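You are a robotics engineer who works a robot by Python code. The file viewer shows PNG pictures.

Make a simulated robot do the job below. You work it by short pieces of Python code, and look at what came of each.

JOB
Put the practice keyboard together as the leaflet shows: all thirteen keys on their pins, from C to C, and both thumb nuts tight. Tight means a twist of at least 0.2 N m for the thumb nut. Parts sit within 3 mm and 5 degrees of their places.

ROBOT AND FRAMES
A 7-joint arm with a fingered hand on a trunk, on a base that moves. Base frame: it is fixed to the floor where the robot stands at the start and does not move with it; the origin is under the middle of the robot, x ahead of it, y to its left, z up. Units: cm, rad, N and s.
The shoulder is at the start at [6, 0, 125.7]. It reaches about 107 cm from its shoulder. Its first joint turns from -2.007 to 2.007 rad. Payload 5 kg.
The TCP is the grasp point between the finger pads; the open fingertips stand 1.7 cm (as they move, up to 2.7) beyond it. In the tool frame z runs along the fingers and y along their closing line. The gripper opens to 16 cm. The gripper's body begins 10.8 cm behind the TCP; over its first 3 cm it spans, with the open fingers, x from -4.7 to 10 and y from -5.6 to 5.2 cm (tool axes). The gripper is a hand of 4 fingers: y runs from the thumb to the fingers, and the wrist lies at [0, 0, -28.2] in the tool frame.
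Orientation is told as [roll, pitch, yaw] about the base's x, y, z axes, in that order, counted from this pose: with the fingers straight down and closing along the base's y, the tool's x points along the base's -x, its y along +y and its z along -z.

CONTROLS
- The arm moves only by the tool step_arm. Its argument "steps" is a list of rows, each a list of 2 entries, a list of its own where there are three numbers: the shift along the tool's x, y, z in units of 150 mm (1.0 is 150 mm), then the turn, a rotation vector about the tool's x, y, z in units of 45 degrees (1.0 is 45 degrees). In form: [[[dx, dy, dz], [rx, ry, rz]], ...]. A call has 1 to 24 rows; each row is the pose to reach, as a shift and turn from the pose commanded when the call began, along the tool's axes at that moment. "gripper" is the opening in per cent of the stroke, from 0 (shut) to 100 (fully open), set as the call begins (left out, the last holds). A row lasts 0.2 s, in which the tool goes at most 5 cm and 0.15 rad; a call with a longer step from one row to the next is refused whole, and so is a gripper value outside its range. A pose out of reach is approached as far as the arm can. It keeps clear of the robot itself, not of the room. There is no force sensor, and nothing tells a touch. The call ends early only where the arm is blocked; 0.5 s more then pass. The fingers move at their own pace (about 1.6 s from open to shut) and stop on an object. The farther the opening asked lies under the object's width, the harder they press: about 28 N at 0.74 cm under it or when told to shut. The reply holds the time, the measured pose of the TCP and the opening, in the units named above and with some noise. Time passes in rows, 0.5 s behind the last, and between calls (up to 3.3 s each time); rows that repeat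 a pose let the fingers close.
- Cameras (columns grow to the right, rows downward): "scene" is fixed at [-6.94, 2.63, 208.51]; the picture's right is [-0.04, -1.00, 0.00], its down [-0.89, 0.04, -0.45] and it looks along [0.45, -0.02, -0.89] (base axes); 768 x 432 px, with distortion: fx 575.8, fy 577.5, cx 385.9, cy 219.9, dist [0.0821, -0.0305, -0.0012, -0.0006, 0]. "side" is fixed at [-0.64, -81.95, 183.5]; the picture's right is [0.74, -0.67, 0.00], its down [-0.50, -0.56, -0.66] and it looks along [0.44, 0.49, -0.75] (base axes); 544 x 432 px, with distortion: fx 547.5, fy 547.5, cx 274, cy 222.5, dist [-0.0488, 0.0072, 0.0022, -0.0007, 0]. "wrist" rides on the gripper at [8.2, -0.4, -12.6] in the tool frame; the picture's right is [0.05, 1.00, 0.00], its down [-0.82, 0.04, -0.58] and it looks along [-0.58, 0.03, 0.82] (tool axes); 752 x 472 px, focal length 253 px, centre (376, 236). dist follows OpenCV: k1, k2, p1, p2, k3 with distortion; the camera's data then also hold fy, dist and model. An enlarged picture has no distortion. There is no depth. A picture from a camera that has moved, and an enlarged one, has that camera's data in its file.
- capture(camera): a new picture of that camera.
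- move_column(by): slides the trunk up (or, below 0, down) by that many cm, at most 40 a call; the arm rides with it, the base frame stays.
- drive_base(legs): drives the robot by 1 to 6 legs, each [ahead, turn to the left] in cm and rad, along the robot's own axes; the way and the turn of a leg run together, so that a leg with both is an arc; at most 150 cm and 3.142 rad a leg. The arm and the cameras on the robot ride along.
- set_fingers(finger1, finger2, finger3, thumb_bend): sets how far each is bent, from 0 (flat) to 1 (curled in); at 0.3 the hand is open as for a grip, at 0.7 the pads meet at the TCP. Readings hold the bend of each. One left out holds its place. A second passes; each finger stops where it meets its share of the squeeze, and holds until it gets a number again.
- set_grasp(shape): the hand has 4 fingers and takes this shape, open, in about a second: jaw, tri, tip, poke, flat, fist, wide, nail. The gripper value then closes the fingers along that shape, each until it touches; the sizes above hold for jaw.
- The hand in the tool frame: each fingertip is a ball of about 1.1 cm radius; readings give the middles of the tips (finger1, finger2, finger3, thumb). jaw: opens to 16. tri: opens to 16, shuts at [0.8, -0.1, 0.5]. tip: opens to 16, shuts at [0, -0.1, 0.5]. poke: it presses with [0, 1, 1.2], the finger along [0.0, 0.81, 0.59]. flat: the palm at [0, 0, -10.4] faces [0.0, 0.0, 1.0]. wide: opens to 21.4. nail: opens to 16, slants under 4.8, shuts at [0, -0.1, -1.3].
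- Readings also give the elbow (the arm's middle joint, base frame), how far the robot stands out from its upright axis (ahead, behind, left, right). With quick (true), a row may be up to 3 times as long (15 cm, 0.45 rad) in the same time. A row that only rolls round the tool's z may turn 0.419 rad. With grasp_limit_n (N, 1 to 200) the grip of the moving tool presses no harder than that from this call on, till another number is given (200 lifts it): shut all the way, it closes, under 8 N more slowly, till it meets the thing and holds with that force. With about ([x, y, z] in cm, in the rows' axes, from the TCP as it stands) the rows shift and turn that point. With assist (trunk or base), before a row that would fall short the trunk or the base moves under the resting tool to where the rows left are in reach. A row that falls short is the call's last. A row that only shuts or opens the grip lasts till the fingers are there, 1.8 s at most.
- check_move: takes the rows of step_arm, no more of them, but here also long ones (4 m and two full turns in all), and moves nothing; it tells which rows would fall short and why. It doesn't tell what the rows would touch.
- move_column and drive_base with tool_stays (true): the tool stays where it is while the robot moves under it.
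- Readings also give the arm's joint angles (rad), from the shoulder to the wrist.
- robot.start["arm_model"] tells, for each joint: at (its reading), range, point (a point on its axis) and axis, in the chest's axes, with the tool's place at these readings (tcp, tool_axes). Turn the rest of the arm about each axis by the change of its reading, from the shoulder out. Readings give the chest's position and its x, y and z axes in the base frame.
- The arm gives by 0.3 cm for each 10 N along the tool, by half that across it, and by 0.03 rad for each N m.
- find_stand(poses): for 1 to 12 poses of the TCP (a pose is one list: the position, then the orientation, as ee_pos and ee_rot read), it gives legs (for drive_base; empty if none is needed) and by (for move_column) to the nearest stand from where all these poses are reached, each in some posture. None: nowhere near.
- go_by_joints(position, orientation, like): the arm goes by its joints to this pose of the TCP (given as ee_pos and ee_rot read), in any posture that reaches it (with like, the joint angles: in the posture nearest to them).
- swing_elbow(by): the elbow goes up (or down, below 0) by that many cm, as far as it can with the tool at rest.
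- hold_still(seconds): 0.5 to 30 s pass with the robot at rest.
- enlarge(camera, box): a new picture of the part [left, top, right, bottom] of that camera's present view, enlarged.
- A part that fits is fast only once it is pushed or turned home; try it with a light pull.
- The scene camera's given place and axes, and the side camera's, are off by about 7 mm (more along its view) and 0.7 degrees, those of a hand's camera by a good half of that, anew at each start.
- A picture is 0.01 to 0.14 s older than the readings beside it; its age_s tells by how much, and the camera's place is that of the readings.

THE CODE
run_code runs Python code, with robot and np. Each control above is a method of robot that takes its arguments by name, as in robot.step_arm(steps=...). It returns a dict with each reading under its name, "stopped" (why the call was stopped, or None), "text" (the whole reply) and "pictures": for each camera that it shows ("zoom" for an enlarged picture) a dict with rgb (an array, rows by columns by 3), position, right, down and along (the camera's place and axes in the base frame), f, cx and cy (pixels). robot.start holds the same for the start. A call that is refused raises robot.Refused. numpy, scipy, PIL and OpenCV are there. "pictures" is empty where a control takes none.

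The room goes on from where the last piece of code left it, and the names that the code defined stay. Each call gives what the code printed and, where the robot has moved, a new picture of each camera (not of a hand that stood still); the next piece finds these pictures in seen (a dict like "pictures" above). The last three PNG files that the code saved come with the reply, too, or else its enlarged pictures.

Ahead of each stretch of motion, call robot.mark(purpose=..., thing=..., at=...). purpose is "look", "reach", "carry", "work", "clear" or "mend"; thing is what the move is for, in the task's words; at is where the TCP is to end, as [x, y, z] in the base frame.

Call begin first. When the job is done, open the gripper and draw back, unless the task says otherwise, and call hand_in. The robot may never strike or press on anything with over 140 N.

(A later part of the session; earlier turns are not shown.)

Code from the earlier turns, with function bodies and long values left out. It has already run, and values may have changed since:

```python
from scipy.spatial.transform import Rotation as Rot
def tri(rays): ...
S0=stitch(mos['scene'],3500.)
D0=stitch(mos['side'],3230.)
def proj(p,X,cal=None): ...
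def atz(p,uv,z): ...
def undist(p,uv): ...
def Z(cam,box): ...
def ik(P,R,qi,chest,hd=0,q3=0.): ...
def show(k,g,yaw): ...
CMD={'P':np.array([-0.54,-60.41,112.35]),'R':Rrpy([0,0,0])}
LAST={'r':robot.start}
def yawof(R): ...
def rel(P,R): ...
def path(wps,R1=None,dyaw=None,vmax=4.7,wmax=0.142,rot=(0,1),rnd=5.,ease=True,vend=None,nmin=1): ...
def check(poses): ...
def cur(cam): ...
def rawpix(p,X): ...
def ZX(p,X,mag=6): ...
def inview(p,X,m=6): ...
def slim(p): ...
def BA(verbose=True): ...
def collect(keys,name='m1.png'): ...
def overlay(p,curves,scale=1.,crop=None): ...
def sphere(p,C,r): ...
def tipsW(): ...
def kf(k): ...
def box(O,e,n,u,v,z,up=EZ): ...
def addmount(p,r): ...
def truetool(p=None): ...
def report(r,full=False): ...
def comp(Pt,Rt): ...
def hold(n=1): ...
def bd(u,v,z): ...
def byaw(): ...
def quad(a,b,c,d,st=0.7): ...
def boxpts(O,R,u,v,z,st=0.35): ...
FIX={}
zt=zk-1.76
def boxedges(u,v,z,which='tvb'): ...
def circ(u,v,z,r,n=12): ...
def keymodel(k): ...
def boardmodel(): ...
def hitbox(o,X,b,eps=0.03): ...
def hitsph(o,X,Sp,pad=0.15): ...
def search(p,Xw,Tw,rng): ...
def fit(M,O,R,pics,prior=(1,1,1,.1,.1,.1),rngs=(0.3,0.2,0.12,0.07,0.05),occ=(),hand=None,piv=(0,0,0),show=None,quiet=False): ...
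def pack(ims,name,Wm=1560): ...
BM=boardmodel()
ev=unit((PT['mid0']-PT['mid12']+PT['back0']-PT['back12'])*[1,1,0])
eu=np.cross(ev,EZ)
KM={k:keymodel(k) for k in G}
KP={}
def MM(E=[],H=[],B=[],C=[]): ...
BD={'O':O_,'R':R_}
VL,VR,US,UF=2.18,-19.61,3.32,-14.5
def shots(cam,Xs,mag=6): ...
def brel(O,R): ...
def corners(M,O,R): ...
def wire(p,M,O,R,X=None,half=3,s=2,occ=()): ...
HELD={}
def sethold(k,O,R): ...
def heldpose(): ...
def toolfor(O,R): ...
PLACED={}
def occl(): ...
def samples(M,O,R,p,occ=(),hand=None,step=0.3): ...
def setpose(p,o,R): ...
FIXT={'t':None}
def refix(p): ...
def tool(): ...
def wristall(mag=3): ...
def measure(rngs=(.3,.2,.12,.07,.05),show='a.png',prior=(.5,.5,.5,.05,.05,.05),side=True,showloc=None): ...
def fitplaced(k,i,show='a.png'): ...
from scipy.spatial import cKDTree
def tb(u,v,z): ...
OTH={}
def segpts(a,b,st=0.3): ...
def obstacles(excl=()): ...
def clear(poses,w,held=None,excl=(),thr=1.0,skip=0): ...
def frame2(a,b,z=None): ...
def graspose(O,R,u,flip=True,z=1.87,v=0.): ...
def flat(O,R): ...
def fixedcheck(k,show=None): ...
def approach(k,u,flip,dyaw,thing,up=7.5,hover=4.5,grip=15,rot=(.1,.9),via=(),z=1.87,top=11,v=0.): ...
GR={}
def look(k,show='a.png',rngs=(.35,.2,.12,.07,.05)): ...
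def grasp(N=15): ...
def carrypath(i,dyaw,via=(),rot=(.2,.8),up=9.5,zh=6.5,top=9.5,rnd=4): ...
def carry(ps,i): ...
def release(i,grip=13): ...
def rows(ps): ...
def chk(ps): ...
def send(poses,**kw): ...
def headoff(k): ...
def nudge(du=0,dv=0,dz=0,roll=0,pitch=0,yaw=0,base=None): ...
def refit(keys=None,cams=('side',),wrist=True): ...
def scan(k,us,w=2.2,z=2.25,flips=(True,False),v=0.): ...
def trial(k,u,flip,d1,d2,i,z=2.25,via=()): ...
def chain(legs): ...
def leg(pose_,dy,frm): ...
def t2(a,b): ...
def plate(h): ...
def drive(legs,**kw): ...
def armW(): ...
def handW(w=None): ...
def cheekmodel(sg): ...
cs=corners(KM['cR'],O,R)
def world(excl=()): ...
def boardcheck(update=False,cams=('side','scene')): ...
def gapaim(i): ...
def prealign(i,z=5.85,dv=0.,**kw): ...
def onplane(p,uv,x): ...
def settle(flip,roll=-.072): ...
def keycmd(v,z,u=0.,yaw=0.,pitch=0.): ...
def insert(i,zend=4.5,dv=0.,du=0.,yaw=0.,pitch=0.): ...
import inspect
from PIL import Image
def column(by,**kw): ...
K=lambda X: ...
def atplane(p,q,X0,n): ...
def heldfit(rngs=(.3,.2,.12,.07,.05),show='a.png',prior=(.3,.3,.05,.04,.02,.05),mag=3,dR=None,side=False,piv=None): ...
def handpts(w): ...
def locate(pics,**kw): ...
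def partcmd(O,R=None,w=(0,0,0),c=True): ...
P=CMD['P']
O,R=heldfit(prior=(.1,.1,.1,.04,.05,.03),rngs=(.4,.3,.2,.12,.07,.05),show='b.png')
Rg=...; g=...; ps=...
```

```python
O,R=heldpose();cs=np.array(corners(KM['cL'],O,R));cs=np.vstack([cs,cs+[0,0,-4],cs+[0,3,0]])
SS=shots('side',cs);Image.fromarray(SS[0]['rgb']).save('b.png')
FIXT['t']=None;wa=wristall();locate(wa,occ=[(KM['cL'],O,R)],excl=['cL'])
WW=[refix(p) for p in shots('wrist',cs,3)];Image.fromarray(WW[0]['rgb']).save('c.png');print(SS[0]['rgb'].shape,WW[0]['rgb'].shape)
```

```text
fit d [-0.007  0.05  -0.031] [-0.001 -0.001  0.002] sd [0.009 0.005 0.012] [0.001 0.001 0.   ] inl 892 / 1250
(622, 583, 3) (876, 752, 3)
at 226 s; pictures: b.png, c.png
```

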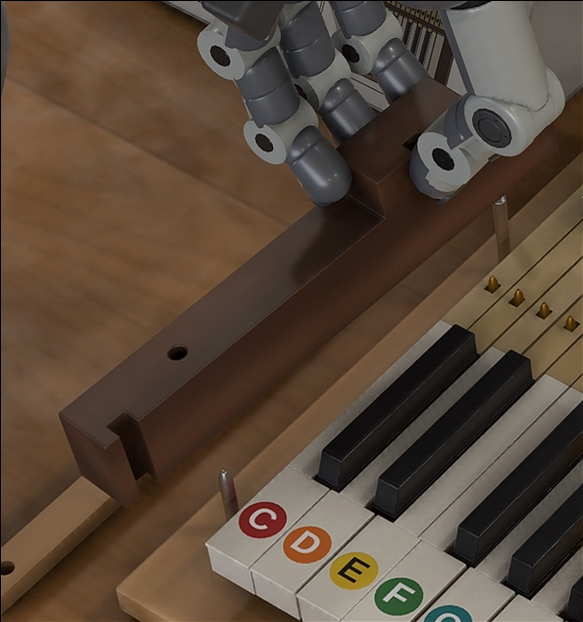

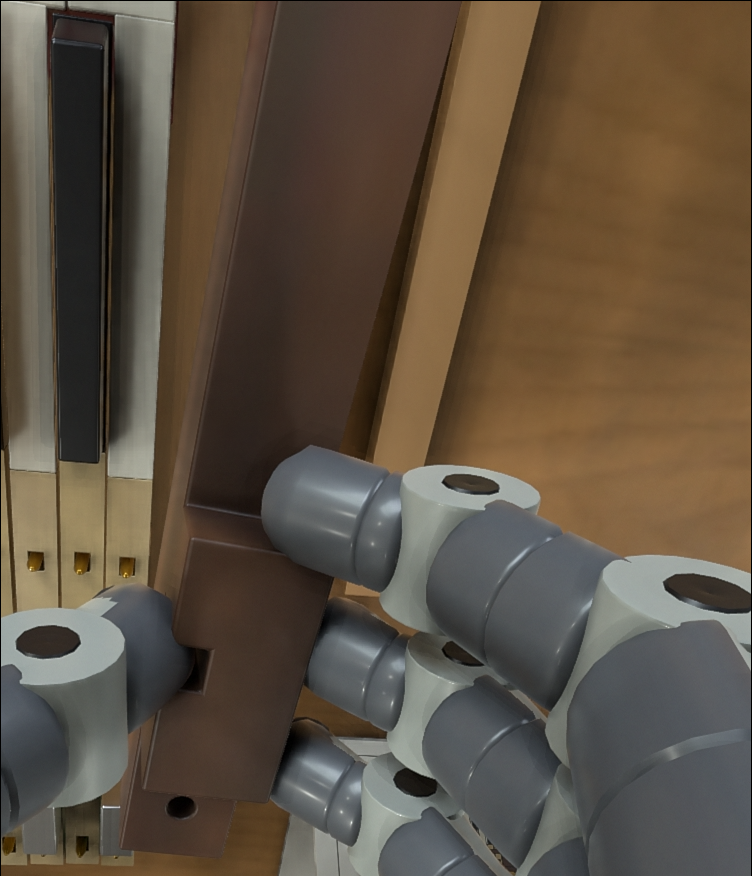

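```python
from scipy.optimize import least_squares
def pnp(O,R,obs):
    def f(x):
        Rn=R@Rot.from_rotvec(x[3:]).as_matrix();return np.concatenate([(proj(p,(O+x[:3]+Rn@np.array(X,float))[None])[0]-q) for p,X,q in obs])
    s=least_squares(f,np.zeros(6));print('pnp rms',np.sqrt(np.mean(s.fun**2)).round(2));return O+s.x[:3],R@Rot.from_rotvec(s.x[3:]).as_matrix()
s,w=SS[0],WW[0]
O1,R1=pnp(O,R,[(s,(0,0,3.76),(178,352)),(s,(-4.97,1.37,3.76),(59,414)),(s,(-4.97,-1.37,3.76),(107,447)),(s,(10,-1.37,5.76),(378,180)),(s,(15.53,1.37,5.76),(428,77)),(w,(10,-1.37,5.76),(190,539)),(w,(15.53,-1.37,5.76),(144,791)),(w,(15.53,1.37,5.76),(271,802)),(w,(17.8,0,3.24),(181,807)),(w,(19.35,-1.37,3.24),(120,849))])
O1,R1=fit(KM['cL'],O1,R1,[s,w],hand=handW(),rngs=(.15,.1,.07,.05),piv=(12,0,3),show='a.png');sethold('cL',O1,R1)
def brep(O,R,pts):
    print(' rot',brel(O,R)[1].round(4),[ (BD['R'].T@(O+R@np.array(x,float)-BD['O'])).round(3).tolist() for x in pts])
brep(O1,R1,[(0,0,0),(17.8,0,0),(-4.97,0,0)]);print(UF,US,VL)
P,Rt=tool();print('tips in cheek frame',[(R1.T@(P+Rt@(np.array(t)+[0,0,.3])-O1)).round(2) for t in LAST['r']['fingertips']],LAST['r']['bend'])
```

```text
pnp rms 0.81
fit d [ 0.021  0.052 -0.013] [ 0.03  -0.012 -0.009] sd [0.008 0.004 0.01 ] [0.002 0.001 0.001] inl 348 / 486
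 rot [-0.021 -0.071 -0.109] [[-14.029, 3.583, 7.244], [3.621, 1.668, 8.531], [-18.957, 4.118, 6.885]]
-14.5 3.32 2.18
tips in cheek frame [array([9.25, 0.85, 5.18]), array([12.03,  2.12,  4.73]), array([15.11,  2.18,  4.63]), array([12.63, -2.04,  4.76])] [0.69, 0.64, 0.67, 0.65]
at 226 s; pictures: a.png
```

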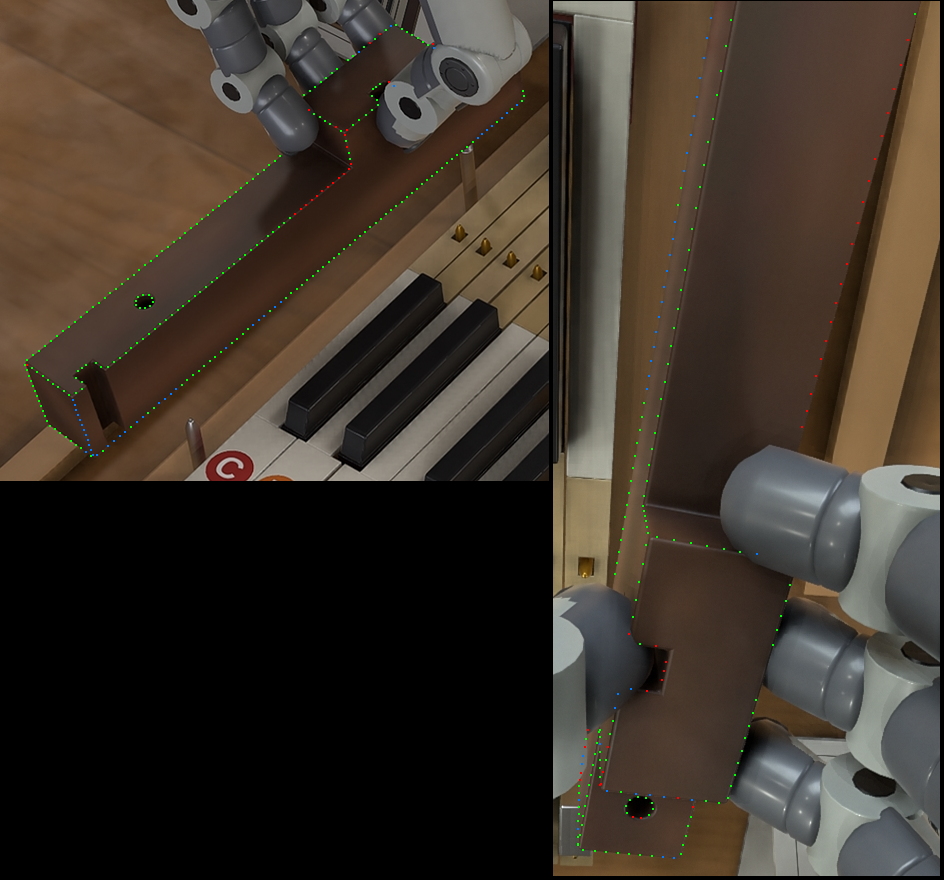

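```python
def pmeasure(pts,rngs=(.3,.2,.12,.07,.05),show='a.png',prior=(.3,.3,.3,.04,.04,.04),mag=3,cams=('side',),piv=None):
    k=HELD['k'];M=KM[k];FIXT['t']=None;O,R=heldpose()
    wa=wristall();print(' cam ',end='');locate(wa,occ=[(M,O,R)],excl=[k])
    O,R=heldpose();hd=handW();cs=corners(M,O,R);piv=-HELD['R'].T@HELD['o'] if piv is None else piv
    pics=[refix(p) for p in shots('wrist',cs,mag)]+sum([shots(c,cs) for c in cams],[])
    print(' part ',end='');O,R=fit(M,O,R,pics,hand=hd,rngs=rngs,piv=piv,show=show,occ=occl(),prior=prior);sethold(k,O,R);brep(O,R,pts)
    print(' board side ',end='');fit(BM,BD['O'],BD['R'],shots('side',[bd(u,v,z) for u in(-16.7,12) for v in(2.5,-20) for z in(2,5.5)]),hand=hd,occ=occl()+[(M,O,R)],prior=(.5,.5,.001,.0001,.0001,.02),piv=(0,0,5))
    return O,R
CH=[(0,0,0),(17.8,0,0)]
P1,R1c=partcmd(bd(UF+.01,VL,8.15));ps=path([P1],R1c,nmin=3);print(len(ps),chk(ps));c=clear(ps,2.74,held='cL',thr=1.5)
send(ps);O,R=pmeasure(CH)
```

```text
3 every row is in reach
clearance {('studs', 'held'): (0.71, 3)}
t 226.7 stop None pos [51.86 -0.01 93.59] err [-0.23  0.02 -0.12] roterr [-0.004  0.003  0.   ] open 1.95 q [-0.82  1.11 -0.77  2.31 -1.29 -0.9   0.24] chest 137.77
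  tips [[3.03, 1.41, 0.51], [0.01, 2.17, 0.69], [-3.03, 1.76, 0.5], [0.08, -2.01, 0.28]]
 cam fit d [-0.135  0.141 -0.025] [0.001 0.005 0.006] sd [0.008 0.006 0.013] [0.001 0.    0.   ] inl 904 / 1261
 part fit d [-0.014 -0.004  0.001] [-0.004 -0.007 -0.003] sd [0.009 0.005 0.01 ] [0.001 0.001 0.001] inl 383 / 488
 rot [-0.004 -0.009 -0.009] [[-14.413, 2.174, 8.082], [3.386, 2.015, 8.243]]
 board side fit d [-0.043  0.001 -0.   ] [ 0.    -0.     0.001] sd [0.017 0.015 0.001] [0.    0.    0.001] inl 98 / 145
at 227 s; pictures: scene, wrist, side, a.png
```

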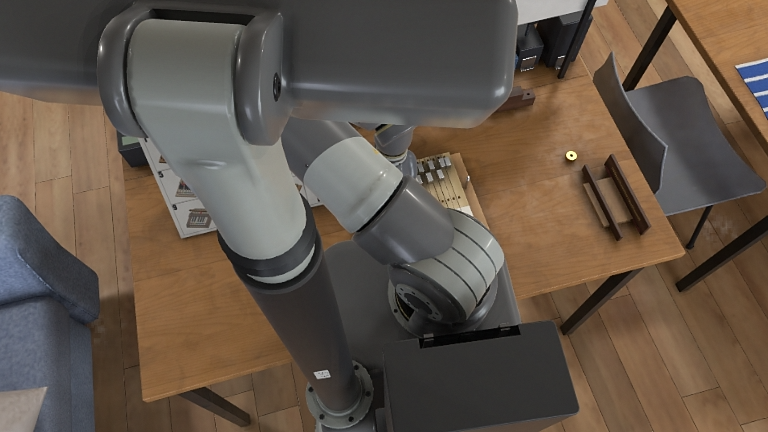

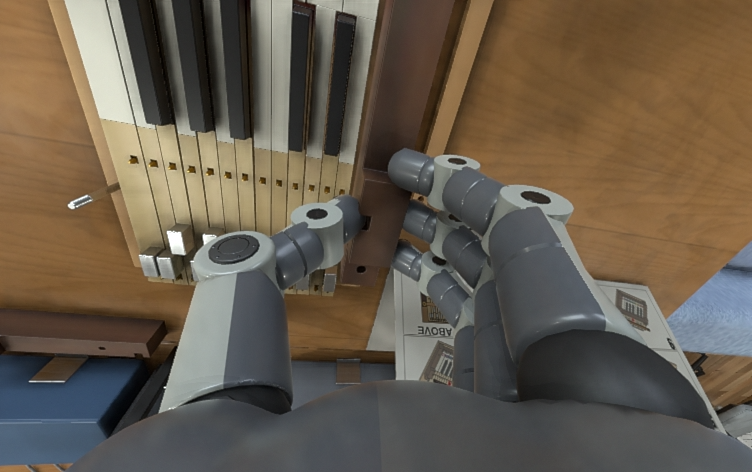

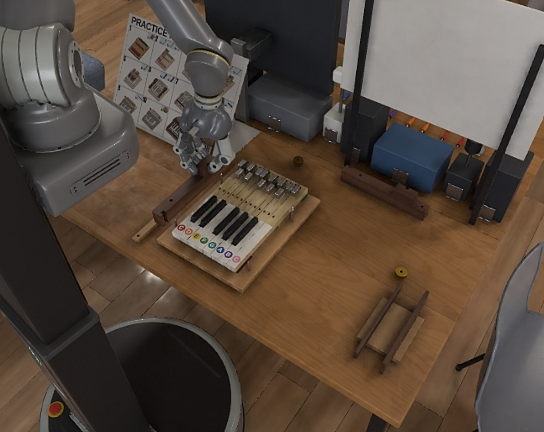

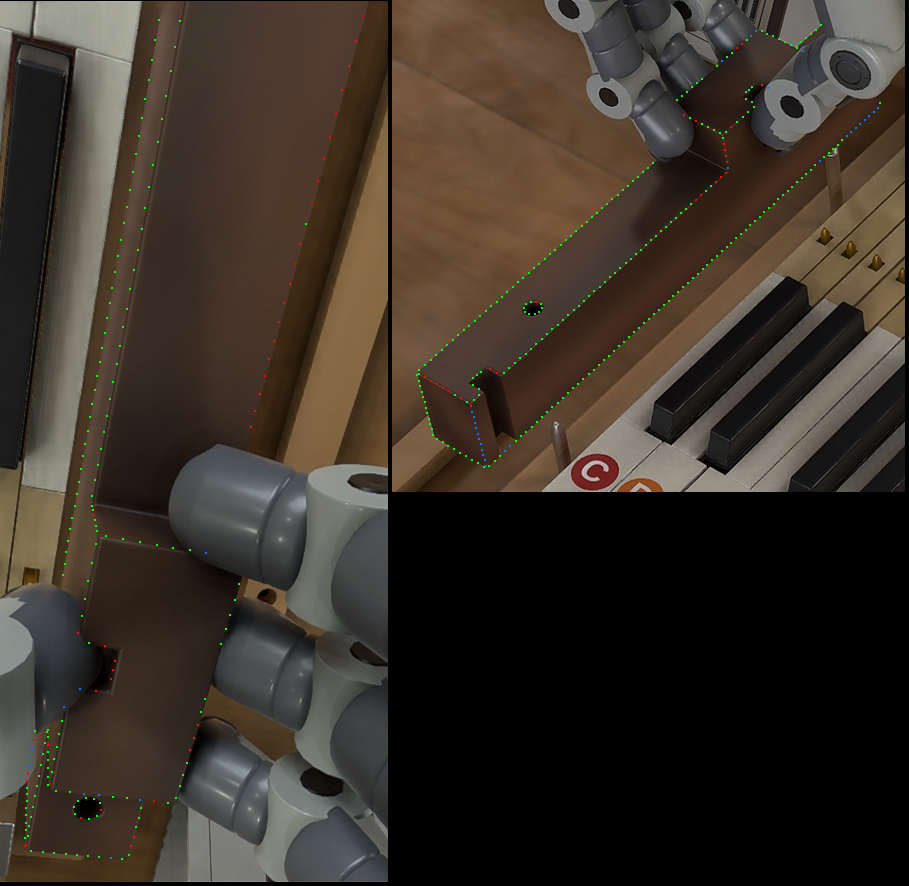

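```python
ps=[partcmd(bd(UF+.01,VL+.01,z)) for z in(8.0,7.8,7.5,7.15)];send(ps);O,R=pmeasure(CH)
```

```text
t 228.0 stop None pos [51.95 -0.04 92.61] err [-0.09 -0.1  -0.05] roterr [-0.005 -0.001 -0.003] open 1.94 q [-0.81  1.14 -0.75  2.3  -1.27 -0.9   0.23] chest 137.77
  tips [[3.03, 1.41, 0.51], [0.01, 2.17, 0.69], [-3.03, 1.76, 0.5], [0.08, -2.01, 0.28]]
 cam fit d [0.046 0.007 0.06 ] [-0.     0.001  0.   ] sd [0.007 0.005 0.012] [0.001 0.    0.   ] inl 875 / 1222
 part fit d [-0.019 -0.006 -0.001] [ 0.001 -0.007 -0.002] sd [0.009 0.005 0.01 ] [0.001 0.001 0.001] inl 397 / 488
 rot [-0.    -0.007  0.   ] [[-14.544, 2.164, 7.042], [3.256, 2.165, 7.166]]
 board side fit d [-0.036  0.002 -0.   ] [ 0.    -0.     0.001] sd [0.017 0.015 0.001] [0.    0.    0.001] inl 94 / 141
at 228 s; pictures: scene, wrist, side, a.png
```

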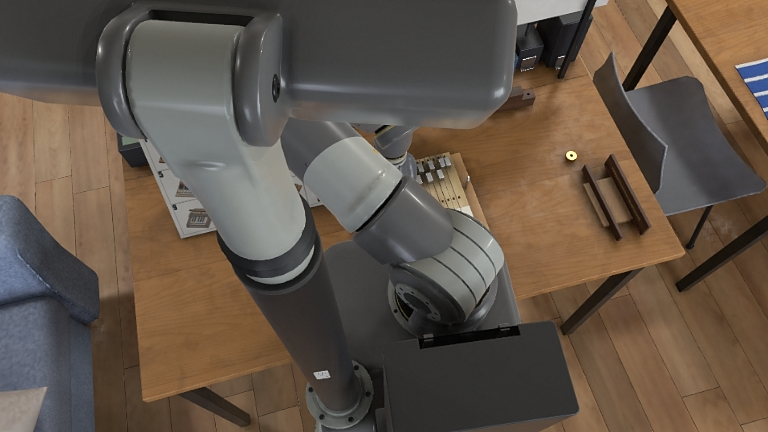

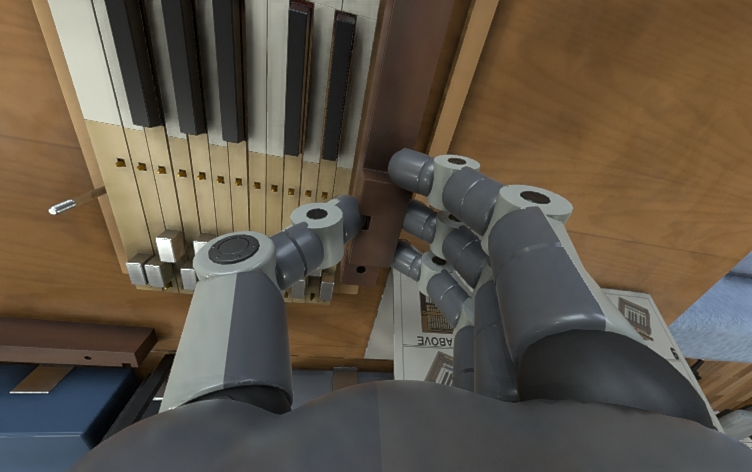

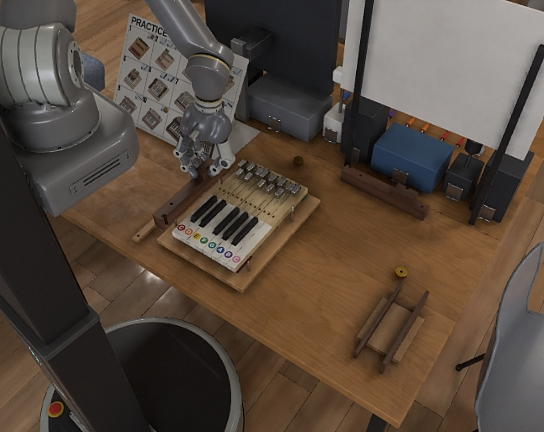

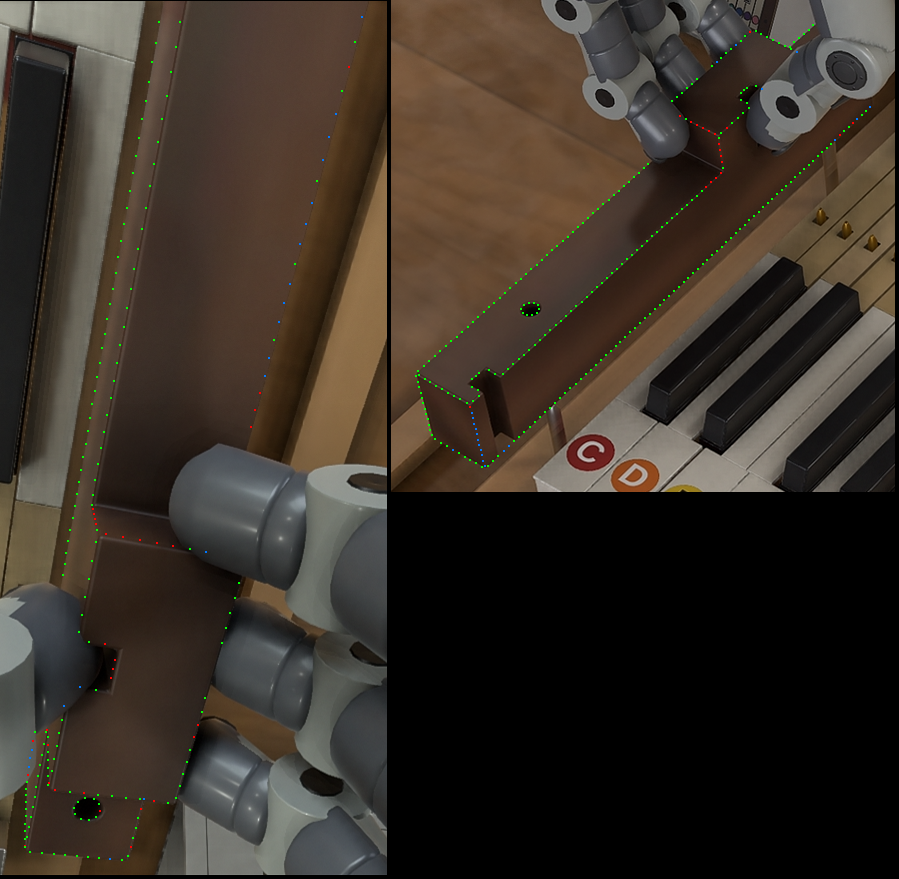

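```python
ps=[partcmd(bd(UF+.01,VL,z),w=(0,.004,0)) for z in(6.6,6.0,5.5,5.1,4.6)];send(ps);O,R=pmeasure(CH)
```

```text
t 229.3 stop None pos [52.01  0.04 90.11] err [-0.13 -0.06  0.02] roterr [-0.004  0.002 -0.002] open 1.97 q [-0.78  1.2  -0.71  2.25 -1.24 -0.91  0.23] chest 137.87
  tips [[3.03, 1.41, 0.51], [0.01, 2.17, 0.69], [-2.97, 1.8, 0.58], [0.08, -2.01, 0.28]]
 cam fit d [0.076 0.066 0.055] [-0.001 -0.     0.002] sd [0.007 0.004 0.012] [0.001 0.    0.   ] inl 776 / 1149
 part fit d [0.055 0.045 0.022] [-0.005 -0.016 -0.004] sd [0.009 0.005 0.01 ] [0.001 0.001 0.001] inl 412 / 491
 rot [-0.002 -0.008 -0.004] [[-14.435, 2.256, 4.553], [3.364, 2.189, 4.691]]
 board side fit d [-0.063 -0.001 -0.   ] [ 0.    -0.     0.001] sd [0.02  0.016 0.001] [0.    0.    0.001] inl 73 / 113
at 229 s; pictures: scene, wrist, side, a.png
```

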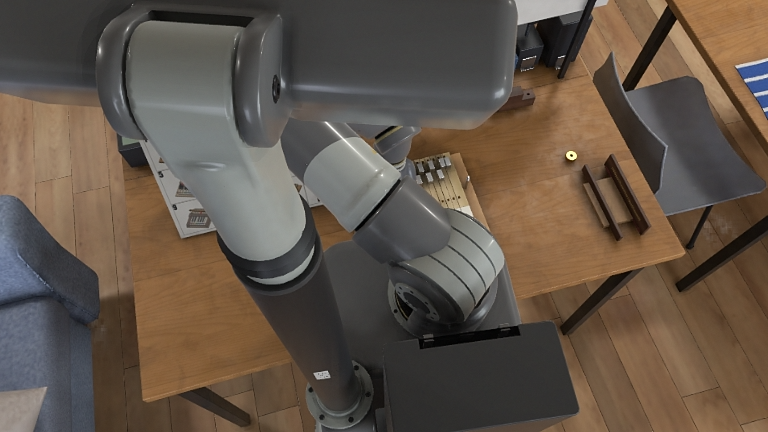

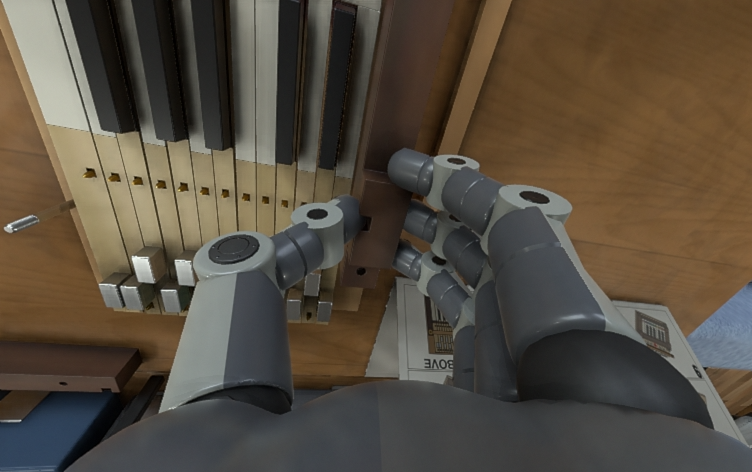

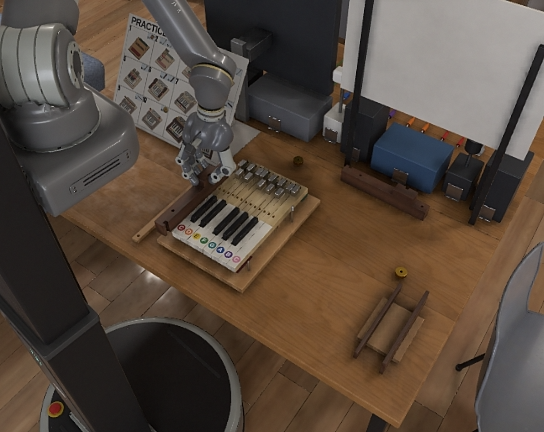

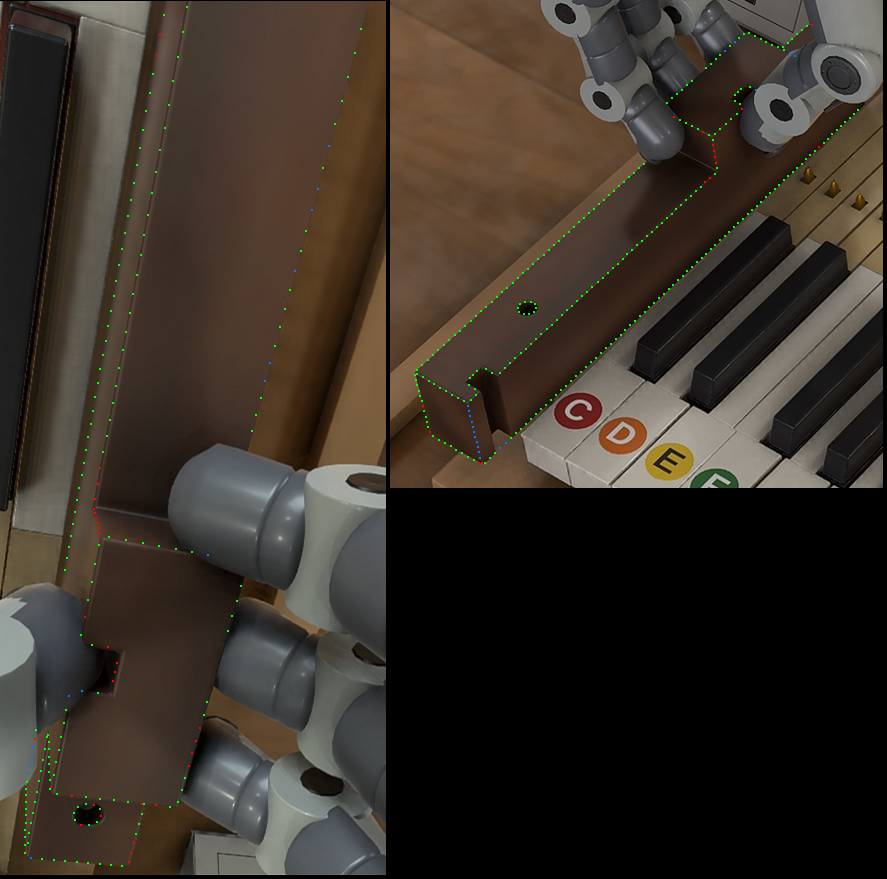

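```python
ps=[partcmd(bd(UF+.0,VL,z),w=(0,.002,0)) for z in(3.9,3.1,2.4,2.0,1.8)];clear(ps,2.3,excl=['cL'],thr=.6);send(ps);O,R=pmeasure(CH)
t=brel(O,R)[0]
if t[2]<2.1 and abs(brel(O,R)[1][1])<.02:
    robot.mark(purpose='clear',thing='left cheek',at=list(CMD['P']+[0,0,7]));send(hold(1),gripper=28)
    O,R=pmeasure(CH,show='b.png');PLACED['cL']=(O,R);HELD.clear()
```

```text
clearance {('C1', 'hand'): (0.25, 5)}
t 230.5 stop None pos [52.01  0.1  87.12] err [-0.14  0.04 -0.09] roterr [-0.002  0.004 -0.005] open 1.97 q [-0.75  1.26 -0.67  2.2  -1.21 -0.89  0.21] chest 137.89
  tips [[3.03, 1.41, 0.51], [0.01, 2.17, 0.69], [-2.96, 1.8, 0.52], [0.08, -2.01, 0.28]]
 cam fit d [ 0.001  0.128 -0.075] [-0.     0.001  0.003] sd [0.007 0.003 0.013] [0.001 0.001 0.   ] inl 447 / 999
 part fit d [-0.036 -0.004  0.054] [ 0.009 -0.005  0.001] sd [0.011 0.005 0.013] [0.003 0.001 0.001] inl 310 / 376
 rot [ 0.011 -0.004 -0.003] [[-14.411, 2.312, 1.806], [3.389, 2.253, 1.869]]
 board side fit d [-0.074  0.006 -0.   ] [ 0.    -0.     0.002] sd [0.022 0.016 0.001] [0.    0.    0.001] inl 59 / 110
t 232.0 stop None pos [51.99  0.12 87.2 ] err [-0.15  0.06 -0.01] roterr [-0.004  0.001 -0.004] open 4.38 q [-0.75  1.26 -0.67  2.2  -1.21 -0.89  0.21] chest 137.84
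  tips [[2.97, 3.45, 0.56], [-0.04, 3.34, 0.78], [-2.99, 3.35, 0.56], [0.07, -3.4, 0.34]]
 cam fit d [0.025 0.151 0.054] [-0.001 -0.     0.002] sd [0.006 0.003 0.011] [0.001 0.001 0.   ] inl 634 / 1006
 part fit d [ 0.023 -0.044  0.029] [ 0.008  0.004 -0.001] sd [0.007 0.005 0.011] [0.002 0.001 0.001] inl 358 / 429
 rot [ 0.016 -0.001 -0.002] [[-14.432, 2.274, 1.815], [3.368, 2.246, 1.837]]
 board side fit d [-0.072  0.003 -0.   ] [ 0.    -0.     0.001] sd [0.021 0.016 0.001] [0.    0.    0.001] inl 61 / 111
at 232 s; pictures: scene, wrist, side, a.png, b.png
```

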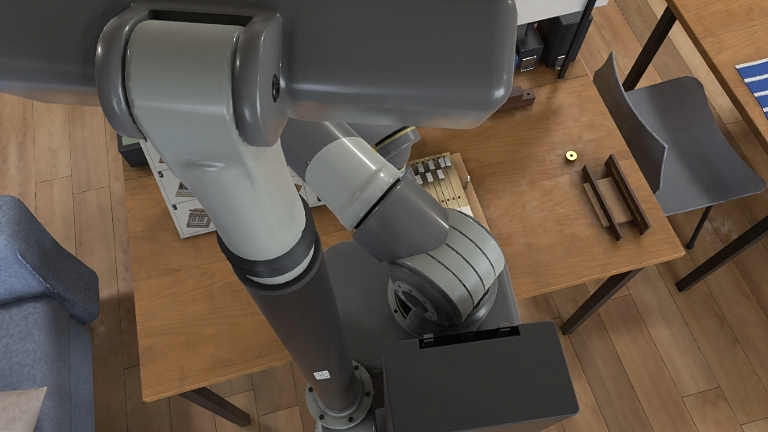

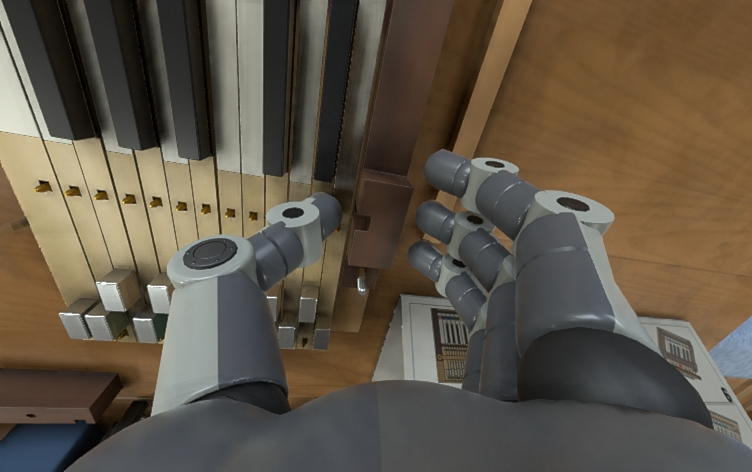

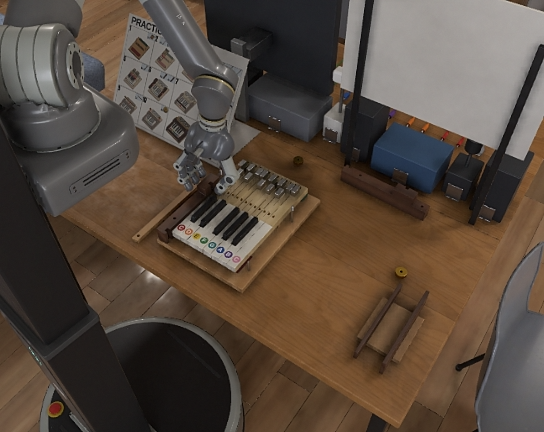

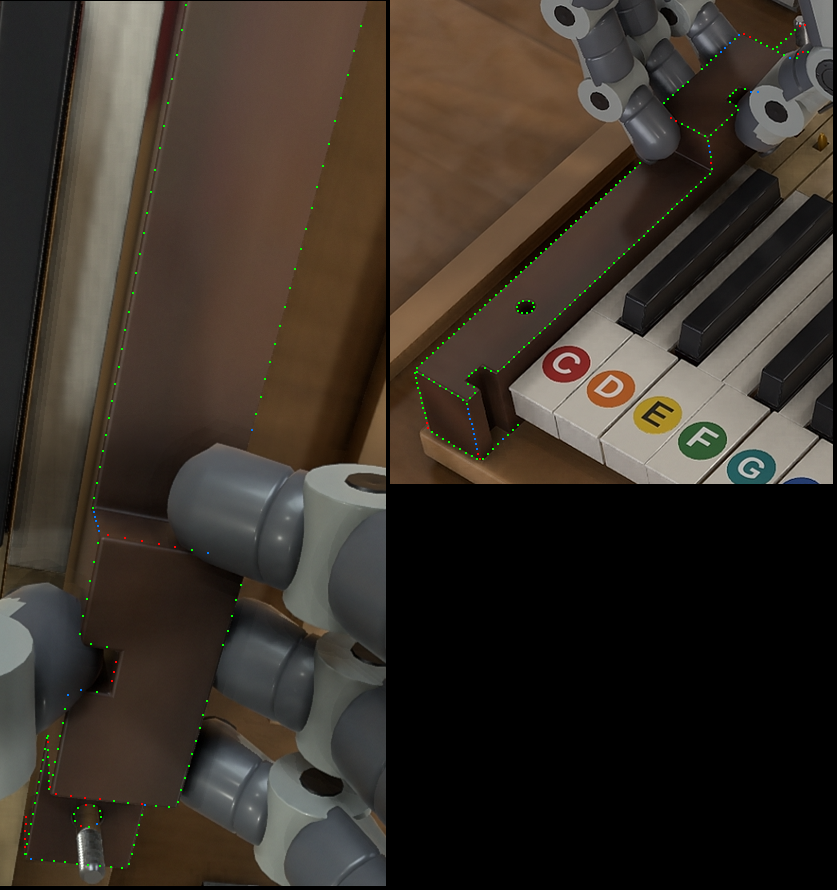

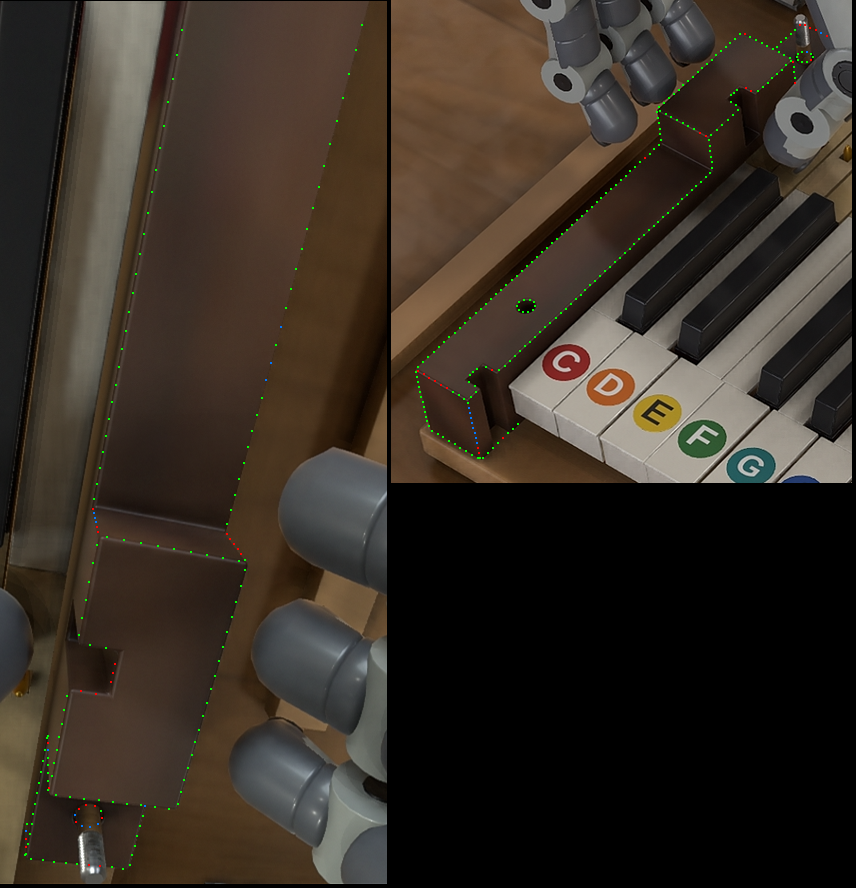

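```python
KP['cR']=OTH.pop('cR')
KP['cR']=fixedcheck('cR',show='a.png');O,R=KP['cR'];print(O,yawof(R),R[:,0])
cs=np.array(corners(KM['cR'],O,R));cs=np.vstack([cs,cs+eu*8+[0,0,12],cs-ev*6,cs+ev*6])
SS=shots('side',cs,5);Image.fromarray(SS[0]['rgb']).save('b.png');print(SS[0]['rgb'].shape)
D0c=[p for p in (S0 if isinstance(S0,list) else [S0])];print(type(S0),type(D0))
```

```text
cR fixed cams fit d [0.005 0.01  0.006] [ 0.008 -0.    -0.001] sd [0.006 0.013 0.009] [0.002 0.001 0.001] inl 434 / 724
[ 85.155 -21.569  79.925] 101.46034803058951 [ 0.199 -0.98   0.   ]
(657, 727, 3)
<class 'dict'> <class 'dict'>
at 232 s; pictures: a.png, b.png
```

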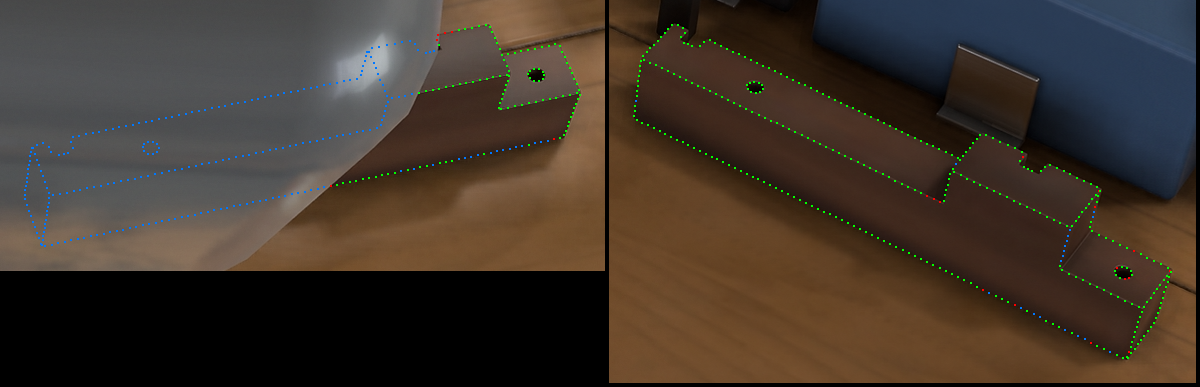

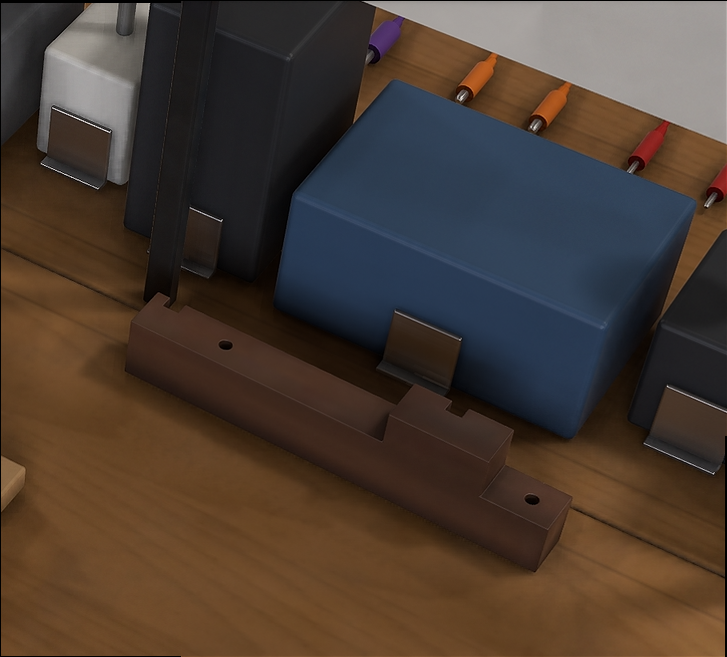

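```python
s=SS[0];K=lambda X:(R.T@(X-O)).round(2)
b1,b2=atz(s,(275,305),zt),atz(s,(570,437),zt);print('blue bottom',K(b1),K(b2))
print('blue top',K(atplane(s,(293,197),b1,eu)),K(atplane(s,(603,326),b2,eu)))
print('bracket',K(atz(s,(377,368),zt+.1)),K(atplane(s,(395,311),b1,eu)))
print('leg',K(atz(s,(150,302),zt)),K(FIX['legfoot']),K(FIX['leg2']))
print('black box r',K(atz(s,(630,425),zt)))
p=cur('side')
# whiteboard lower corners in the side picture, on the plane of the legs
SW=shots('side',[tb(FIX['legfoot']@eu,FIX['legfoot']@ev+a,z) for a in(10,-48) for z in(80,135)],2)[0];Image.fromarray(SW['rgb']).save('b.png')
for k in('scene','side'):
    print(k,type(S0[k]),S0[k]['rgb'].shape if isinstance(S0[k],dict) else None)
for fl in(True,False):
  for u,z in((12.77,5.7),(7.0,3.8),(12.3,4.0)):
    g,Rg=graspose(*flat(O,R),u,fl,z);D=obstacles(['cR']);h=handpts(4.3);X=g+h[:,:3]@Rg.T
    d=cKDTree(D['wb']).query(X)[0]-h[:,3];print(fl,u,z,g.round(1),round(yawof(Rg)),'wb',d.min().round(2),h[d.argmin()].round(1))
```

```text
blue bottom [-1.04  8.   -0.09] [16.57  8.4  -0.1 ]
blue top [-1.14  8.07  7.7 ] [16.49  8.47  7.95]
bracket [5.91 6.85 0.02] [5.71 8.21 3.1 ]
leg [-6.73  4.11 -0.05] [-6.14  4.19  0.22] [30.97  6.53 -1.55]
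black box r [18.74 11.09 -0.13]
Traceback (most recent call last):
  File "code137", line 11, in <module>
    print(k,type(S0[k]),S0[k]['rgb'].shape if isinstance(S0[k],dict) else None)
                 ~~^^^
KeyError: 'scene'
at 232 s; pictures: b.png
```

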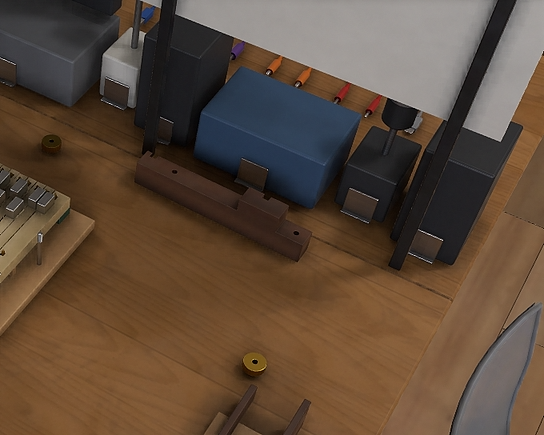

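```python
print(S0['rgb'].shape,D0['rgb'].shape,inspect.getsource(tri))
ul=FIX['legfoot']@eu;vl=FIX['legfoot']@ev
ims=[]
for X in(tb(ul,vl+7,104),tb(ul,vl-45,104)):
    for p in(S0,D0):
        q=proj(p,X[None])[0];x0,y0=int(q[0]-200),int(q[1]-200);im=Image.fromarray(p['rgb']).crop([x0,y0,x0+400,y0+400]);ims.append(im);print(x0,y0)
W_=Image.new('RGB',(800,800))
for i,im in enumerate(ims):W_.paste(im,((i%2)*400,(i//2)*400))
W_.save('a.png')
```

```text
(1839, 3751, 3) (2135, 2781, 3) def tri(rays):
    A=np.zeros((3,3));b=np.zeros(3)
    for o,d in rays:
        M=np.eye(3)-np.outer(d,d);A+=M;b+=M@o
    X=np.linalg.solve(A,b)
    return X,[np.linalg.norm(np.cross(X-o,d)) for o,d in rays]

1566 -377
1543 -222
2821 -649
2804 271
at 232 s; pictures: a.png
```

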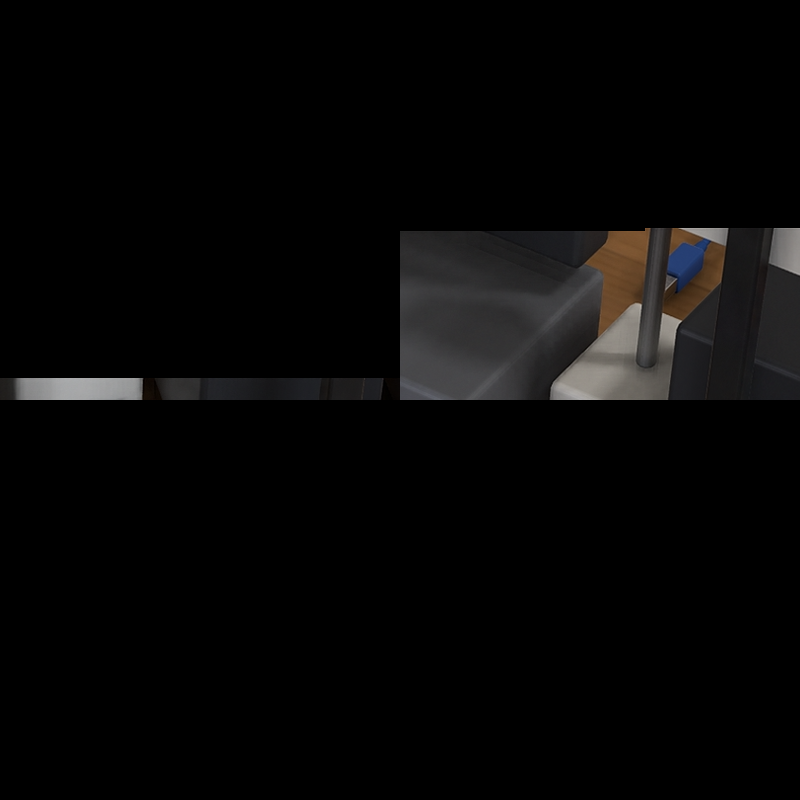

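```python
pS,pD=cur('scene'),cur('side')
def trir(qs,qd,X0):
    s=least_squares(lambda X:np.r_[np.array(rawpix(pS,X))-qs,np.array(rawpix(pD,X))-qd],X0);return s.x,s.fun.round(1)
for nm,qs,qd,X0 in(('LL',(421,46.5),(343,87.5),tb(ul,vl+7,104)),('LR',(606.5,4.5),(526,161),tb(ul,vl-45,104)),('leg1',(437,107),(347,165),FIX['legfoot']),('leg2',(561,78),(471,223),FIX['leg2'])):
    X,e=trir(qs,qd,X0);print(nm,X.round(1),K(X),e,round(X@eu-ul,2))
print('leg2 side',K(atz(SW,(397,268),zt)))
for fl,dr in((False,-.05),(False,-.13),(False,-.18)):
    DR=dr;g,Rg=graspose(*flat(O,R),7.3,fl,4.05);D=obstacles(['cR']);h=handpts(4.3);X=g+h[:,:3]@Rg.T
    d=cKDTree(D['wb']).query(X)[0]-h[:,3];print(fl,dr,g.round(1),round(yawof(Rg)),'wb',d.min().round(2),h[d.argmin()].round(1),K(g-28.2*Rg[:,2]))
    ps=path([CMD['P']+[0,0,7],g-eu*8+[0,0,9],g-Rg[:,2]*4.5,g],Rg,dyaw=-90,rot=(.1,.8),rnd=4);print(chk(ps))
```

```text
LL [ 88.4  -9.6 103. ] [-11.04   5.81  23.01] [ 0.1 -0.7 -0.5  0.6] 1.53
LR [ 98.6 -54.6 103. ] [35.03  6.9  22.97] [ 0.1 -0.7 -0.5  0.5] 1.38
leg1 [ 87.4 -15.   81.2] [-6.04  3.51  1.22] [ 0.  -0.4 -0.3  0.3] -0.69
leg2 [ 95.8 -49.6  80.3] [29.55  4.86  0.35] [ 0.  -0.2 -0.1  0.2] -0.28
leg2 side [29.93  5.23 -0.07]
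False -0.05 [ 86.7 -28.7  84. ] -79 wb -0.44 [ 3.   6.4 -4.8  1.3] [ 7.31 -0.99 32.22]
every row is in reach
False -0.13 [ 86.7 -28.7  84. ] -79 wb -0.1 [ 3.   6.4 -4.8  1.3] [ 7.31 -3.24 32.04]
every row is in reach
False -0.18 [ 86.7 -28.7  84. ] -79 wb 0.23 [ 3.   6.4 -4.8  1.3] [ 7.31 -4.63 31.84]
every row is in reach
at 232 s; pictures: scene, wrist, side
```

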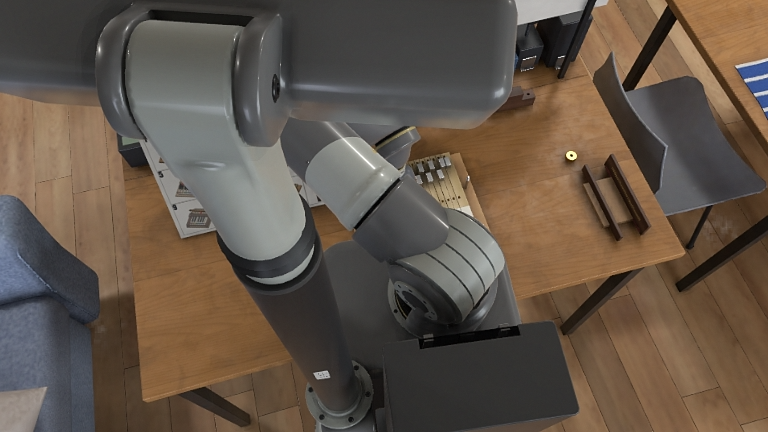

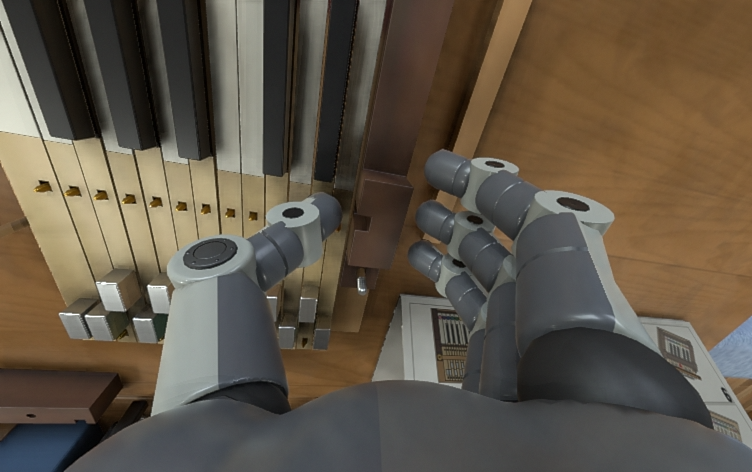

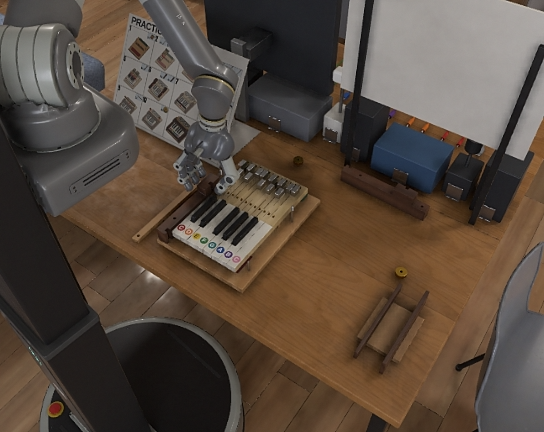

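```python
src=inspect.getsource(obstacles).replace('ul+2.5','ul+3.5').replace('tb(ul,vl+7,104),tb(ul,vl-45,104),tb(ul,vl-45,150),tb(ul,vl+7,150)','tb(ul+1.2,vl+7,103),tb(ul+1.2,vl-45,103),tb(ul+1.2,vl-45,150),tb(ul+1.2,vl+7,150)').replace('vl-37','vl-35.5')
exec(src)
DR=-.12;g,Rg=graspose(*flat(*KP['cR']),7.3,False,3.85)
hv=g-Rg[:,2]*4.3
ps=path([CMD['P']+[0,0,7],g-eu*7+[0,0,8],hv],Rg,dyaw=-90,rot=(.15,.8),rnd=4);t=chk(ps+[(g,Rg)]);print(len(ps),t);c=clear(ps+[(g,Rg)],4.3,excl=['cR'],thr=2.5)
if 'every row' in t and c>.2:
    robot.mark(purpose='reach',thing='right cheek',at=list(g));send(ps);GR.update(k='cR',u=7.3,flip=False,z=3.85,v=0.,thing='right cheek');look('cR');print(LAST['r']['elbow'])
```

```text
19 every row is in reach
clearance {('cL', 'hand'): (0.56, 1), ('pins', 'hand'): (0.61, 1), ('wb', 'hand'): (0.84, 20)}
t 236.4 stop None pos [ 85.84 -28.98  88.08] err [-0.36 -0.17  0.04] roterr [-0.002  0.002 -0.002] open 4.46 q [ 0.02  1.5  -0.83  1.15 -1.59 -1.04  2.24] chest 137.52
  tips [[2.98, 3.31, 0.55], [-0.04, 3.34, 0.78], [-2.99, 3.35, 0.56], [-0.03, -3.52, 0.33]]
 cam fit d [ 0.01  -0.011  0.016] [-0. -0.  0.] sd [0.058 0.058 0.052] [0.002 0.002 0.002] inl 35 / 100
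 key fit d [0.215 0.195 0.035] [-0.002 -0.003 -0.004] sd [0.013 0.005 0.016] [0.001 0.001 0.   ] inl 211 / 283
 true-cmd [-0.369 -0.163  0.023] [-0.002  0.002 -0.003]
[59.38, -6.24, 137.49]
at 236 s; pictures: scene, wrist, side, a.png
```

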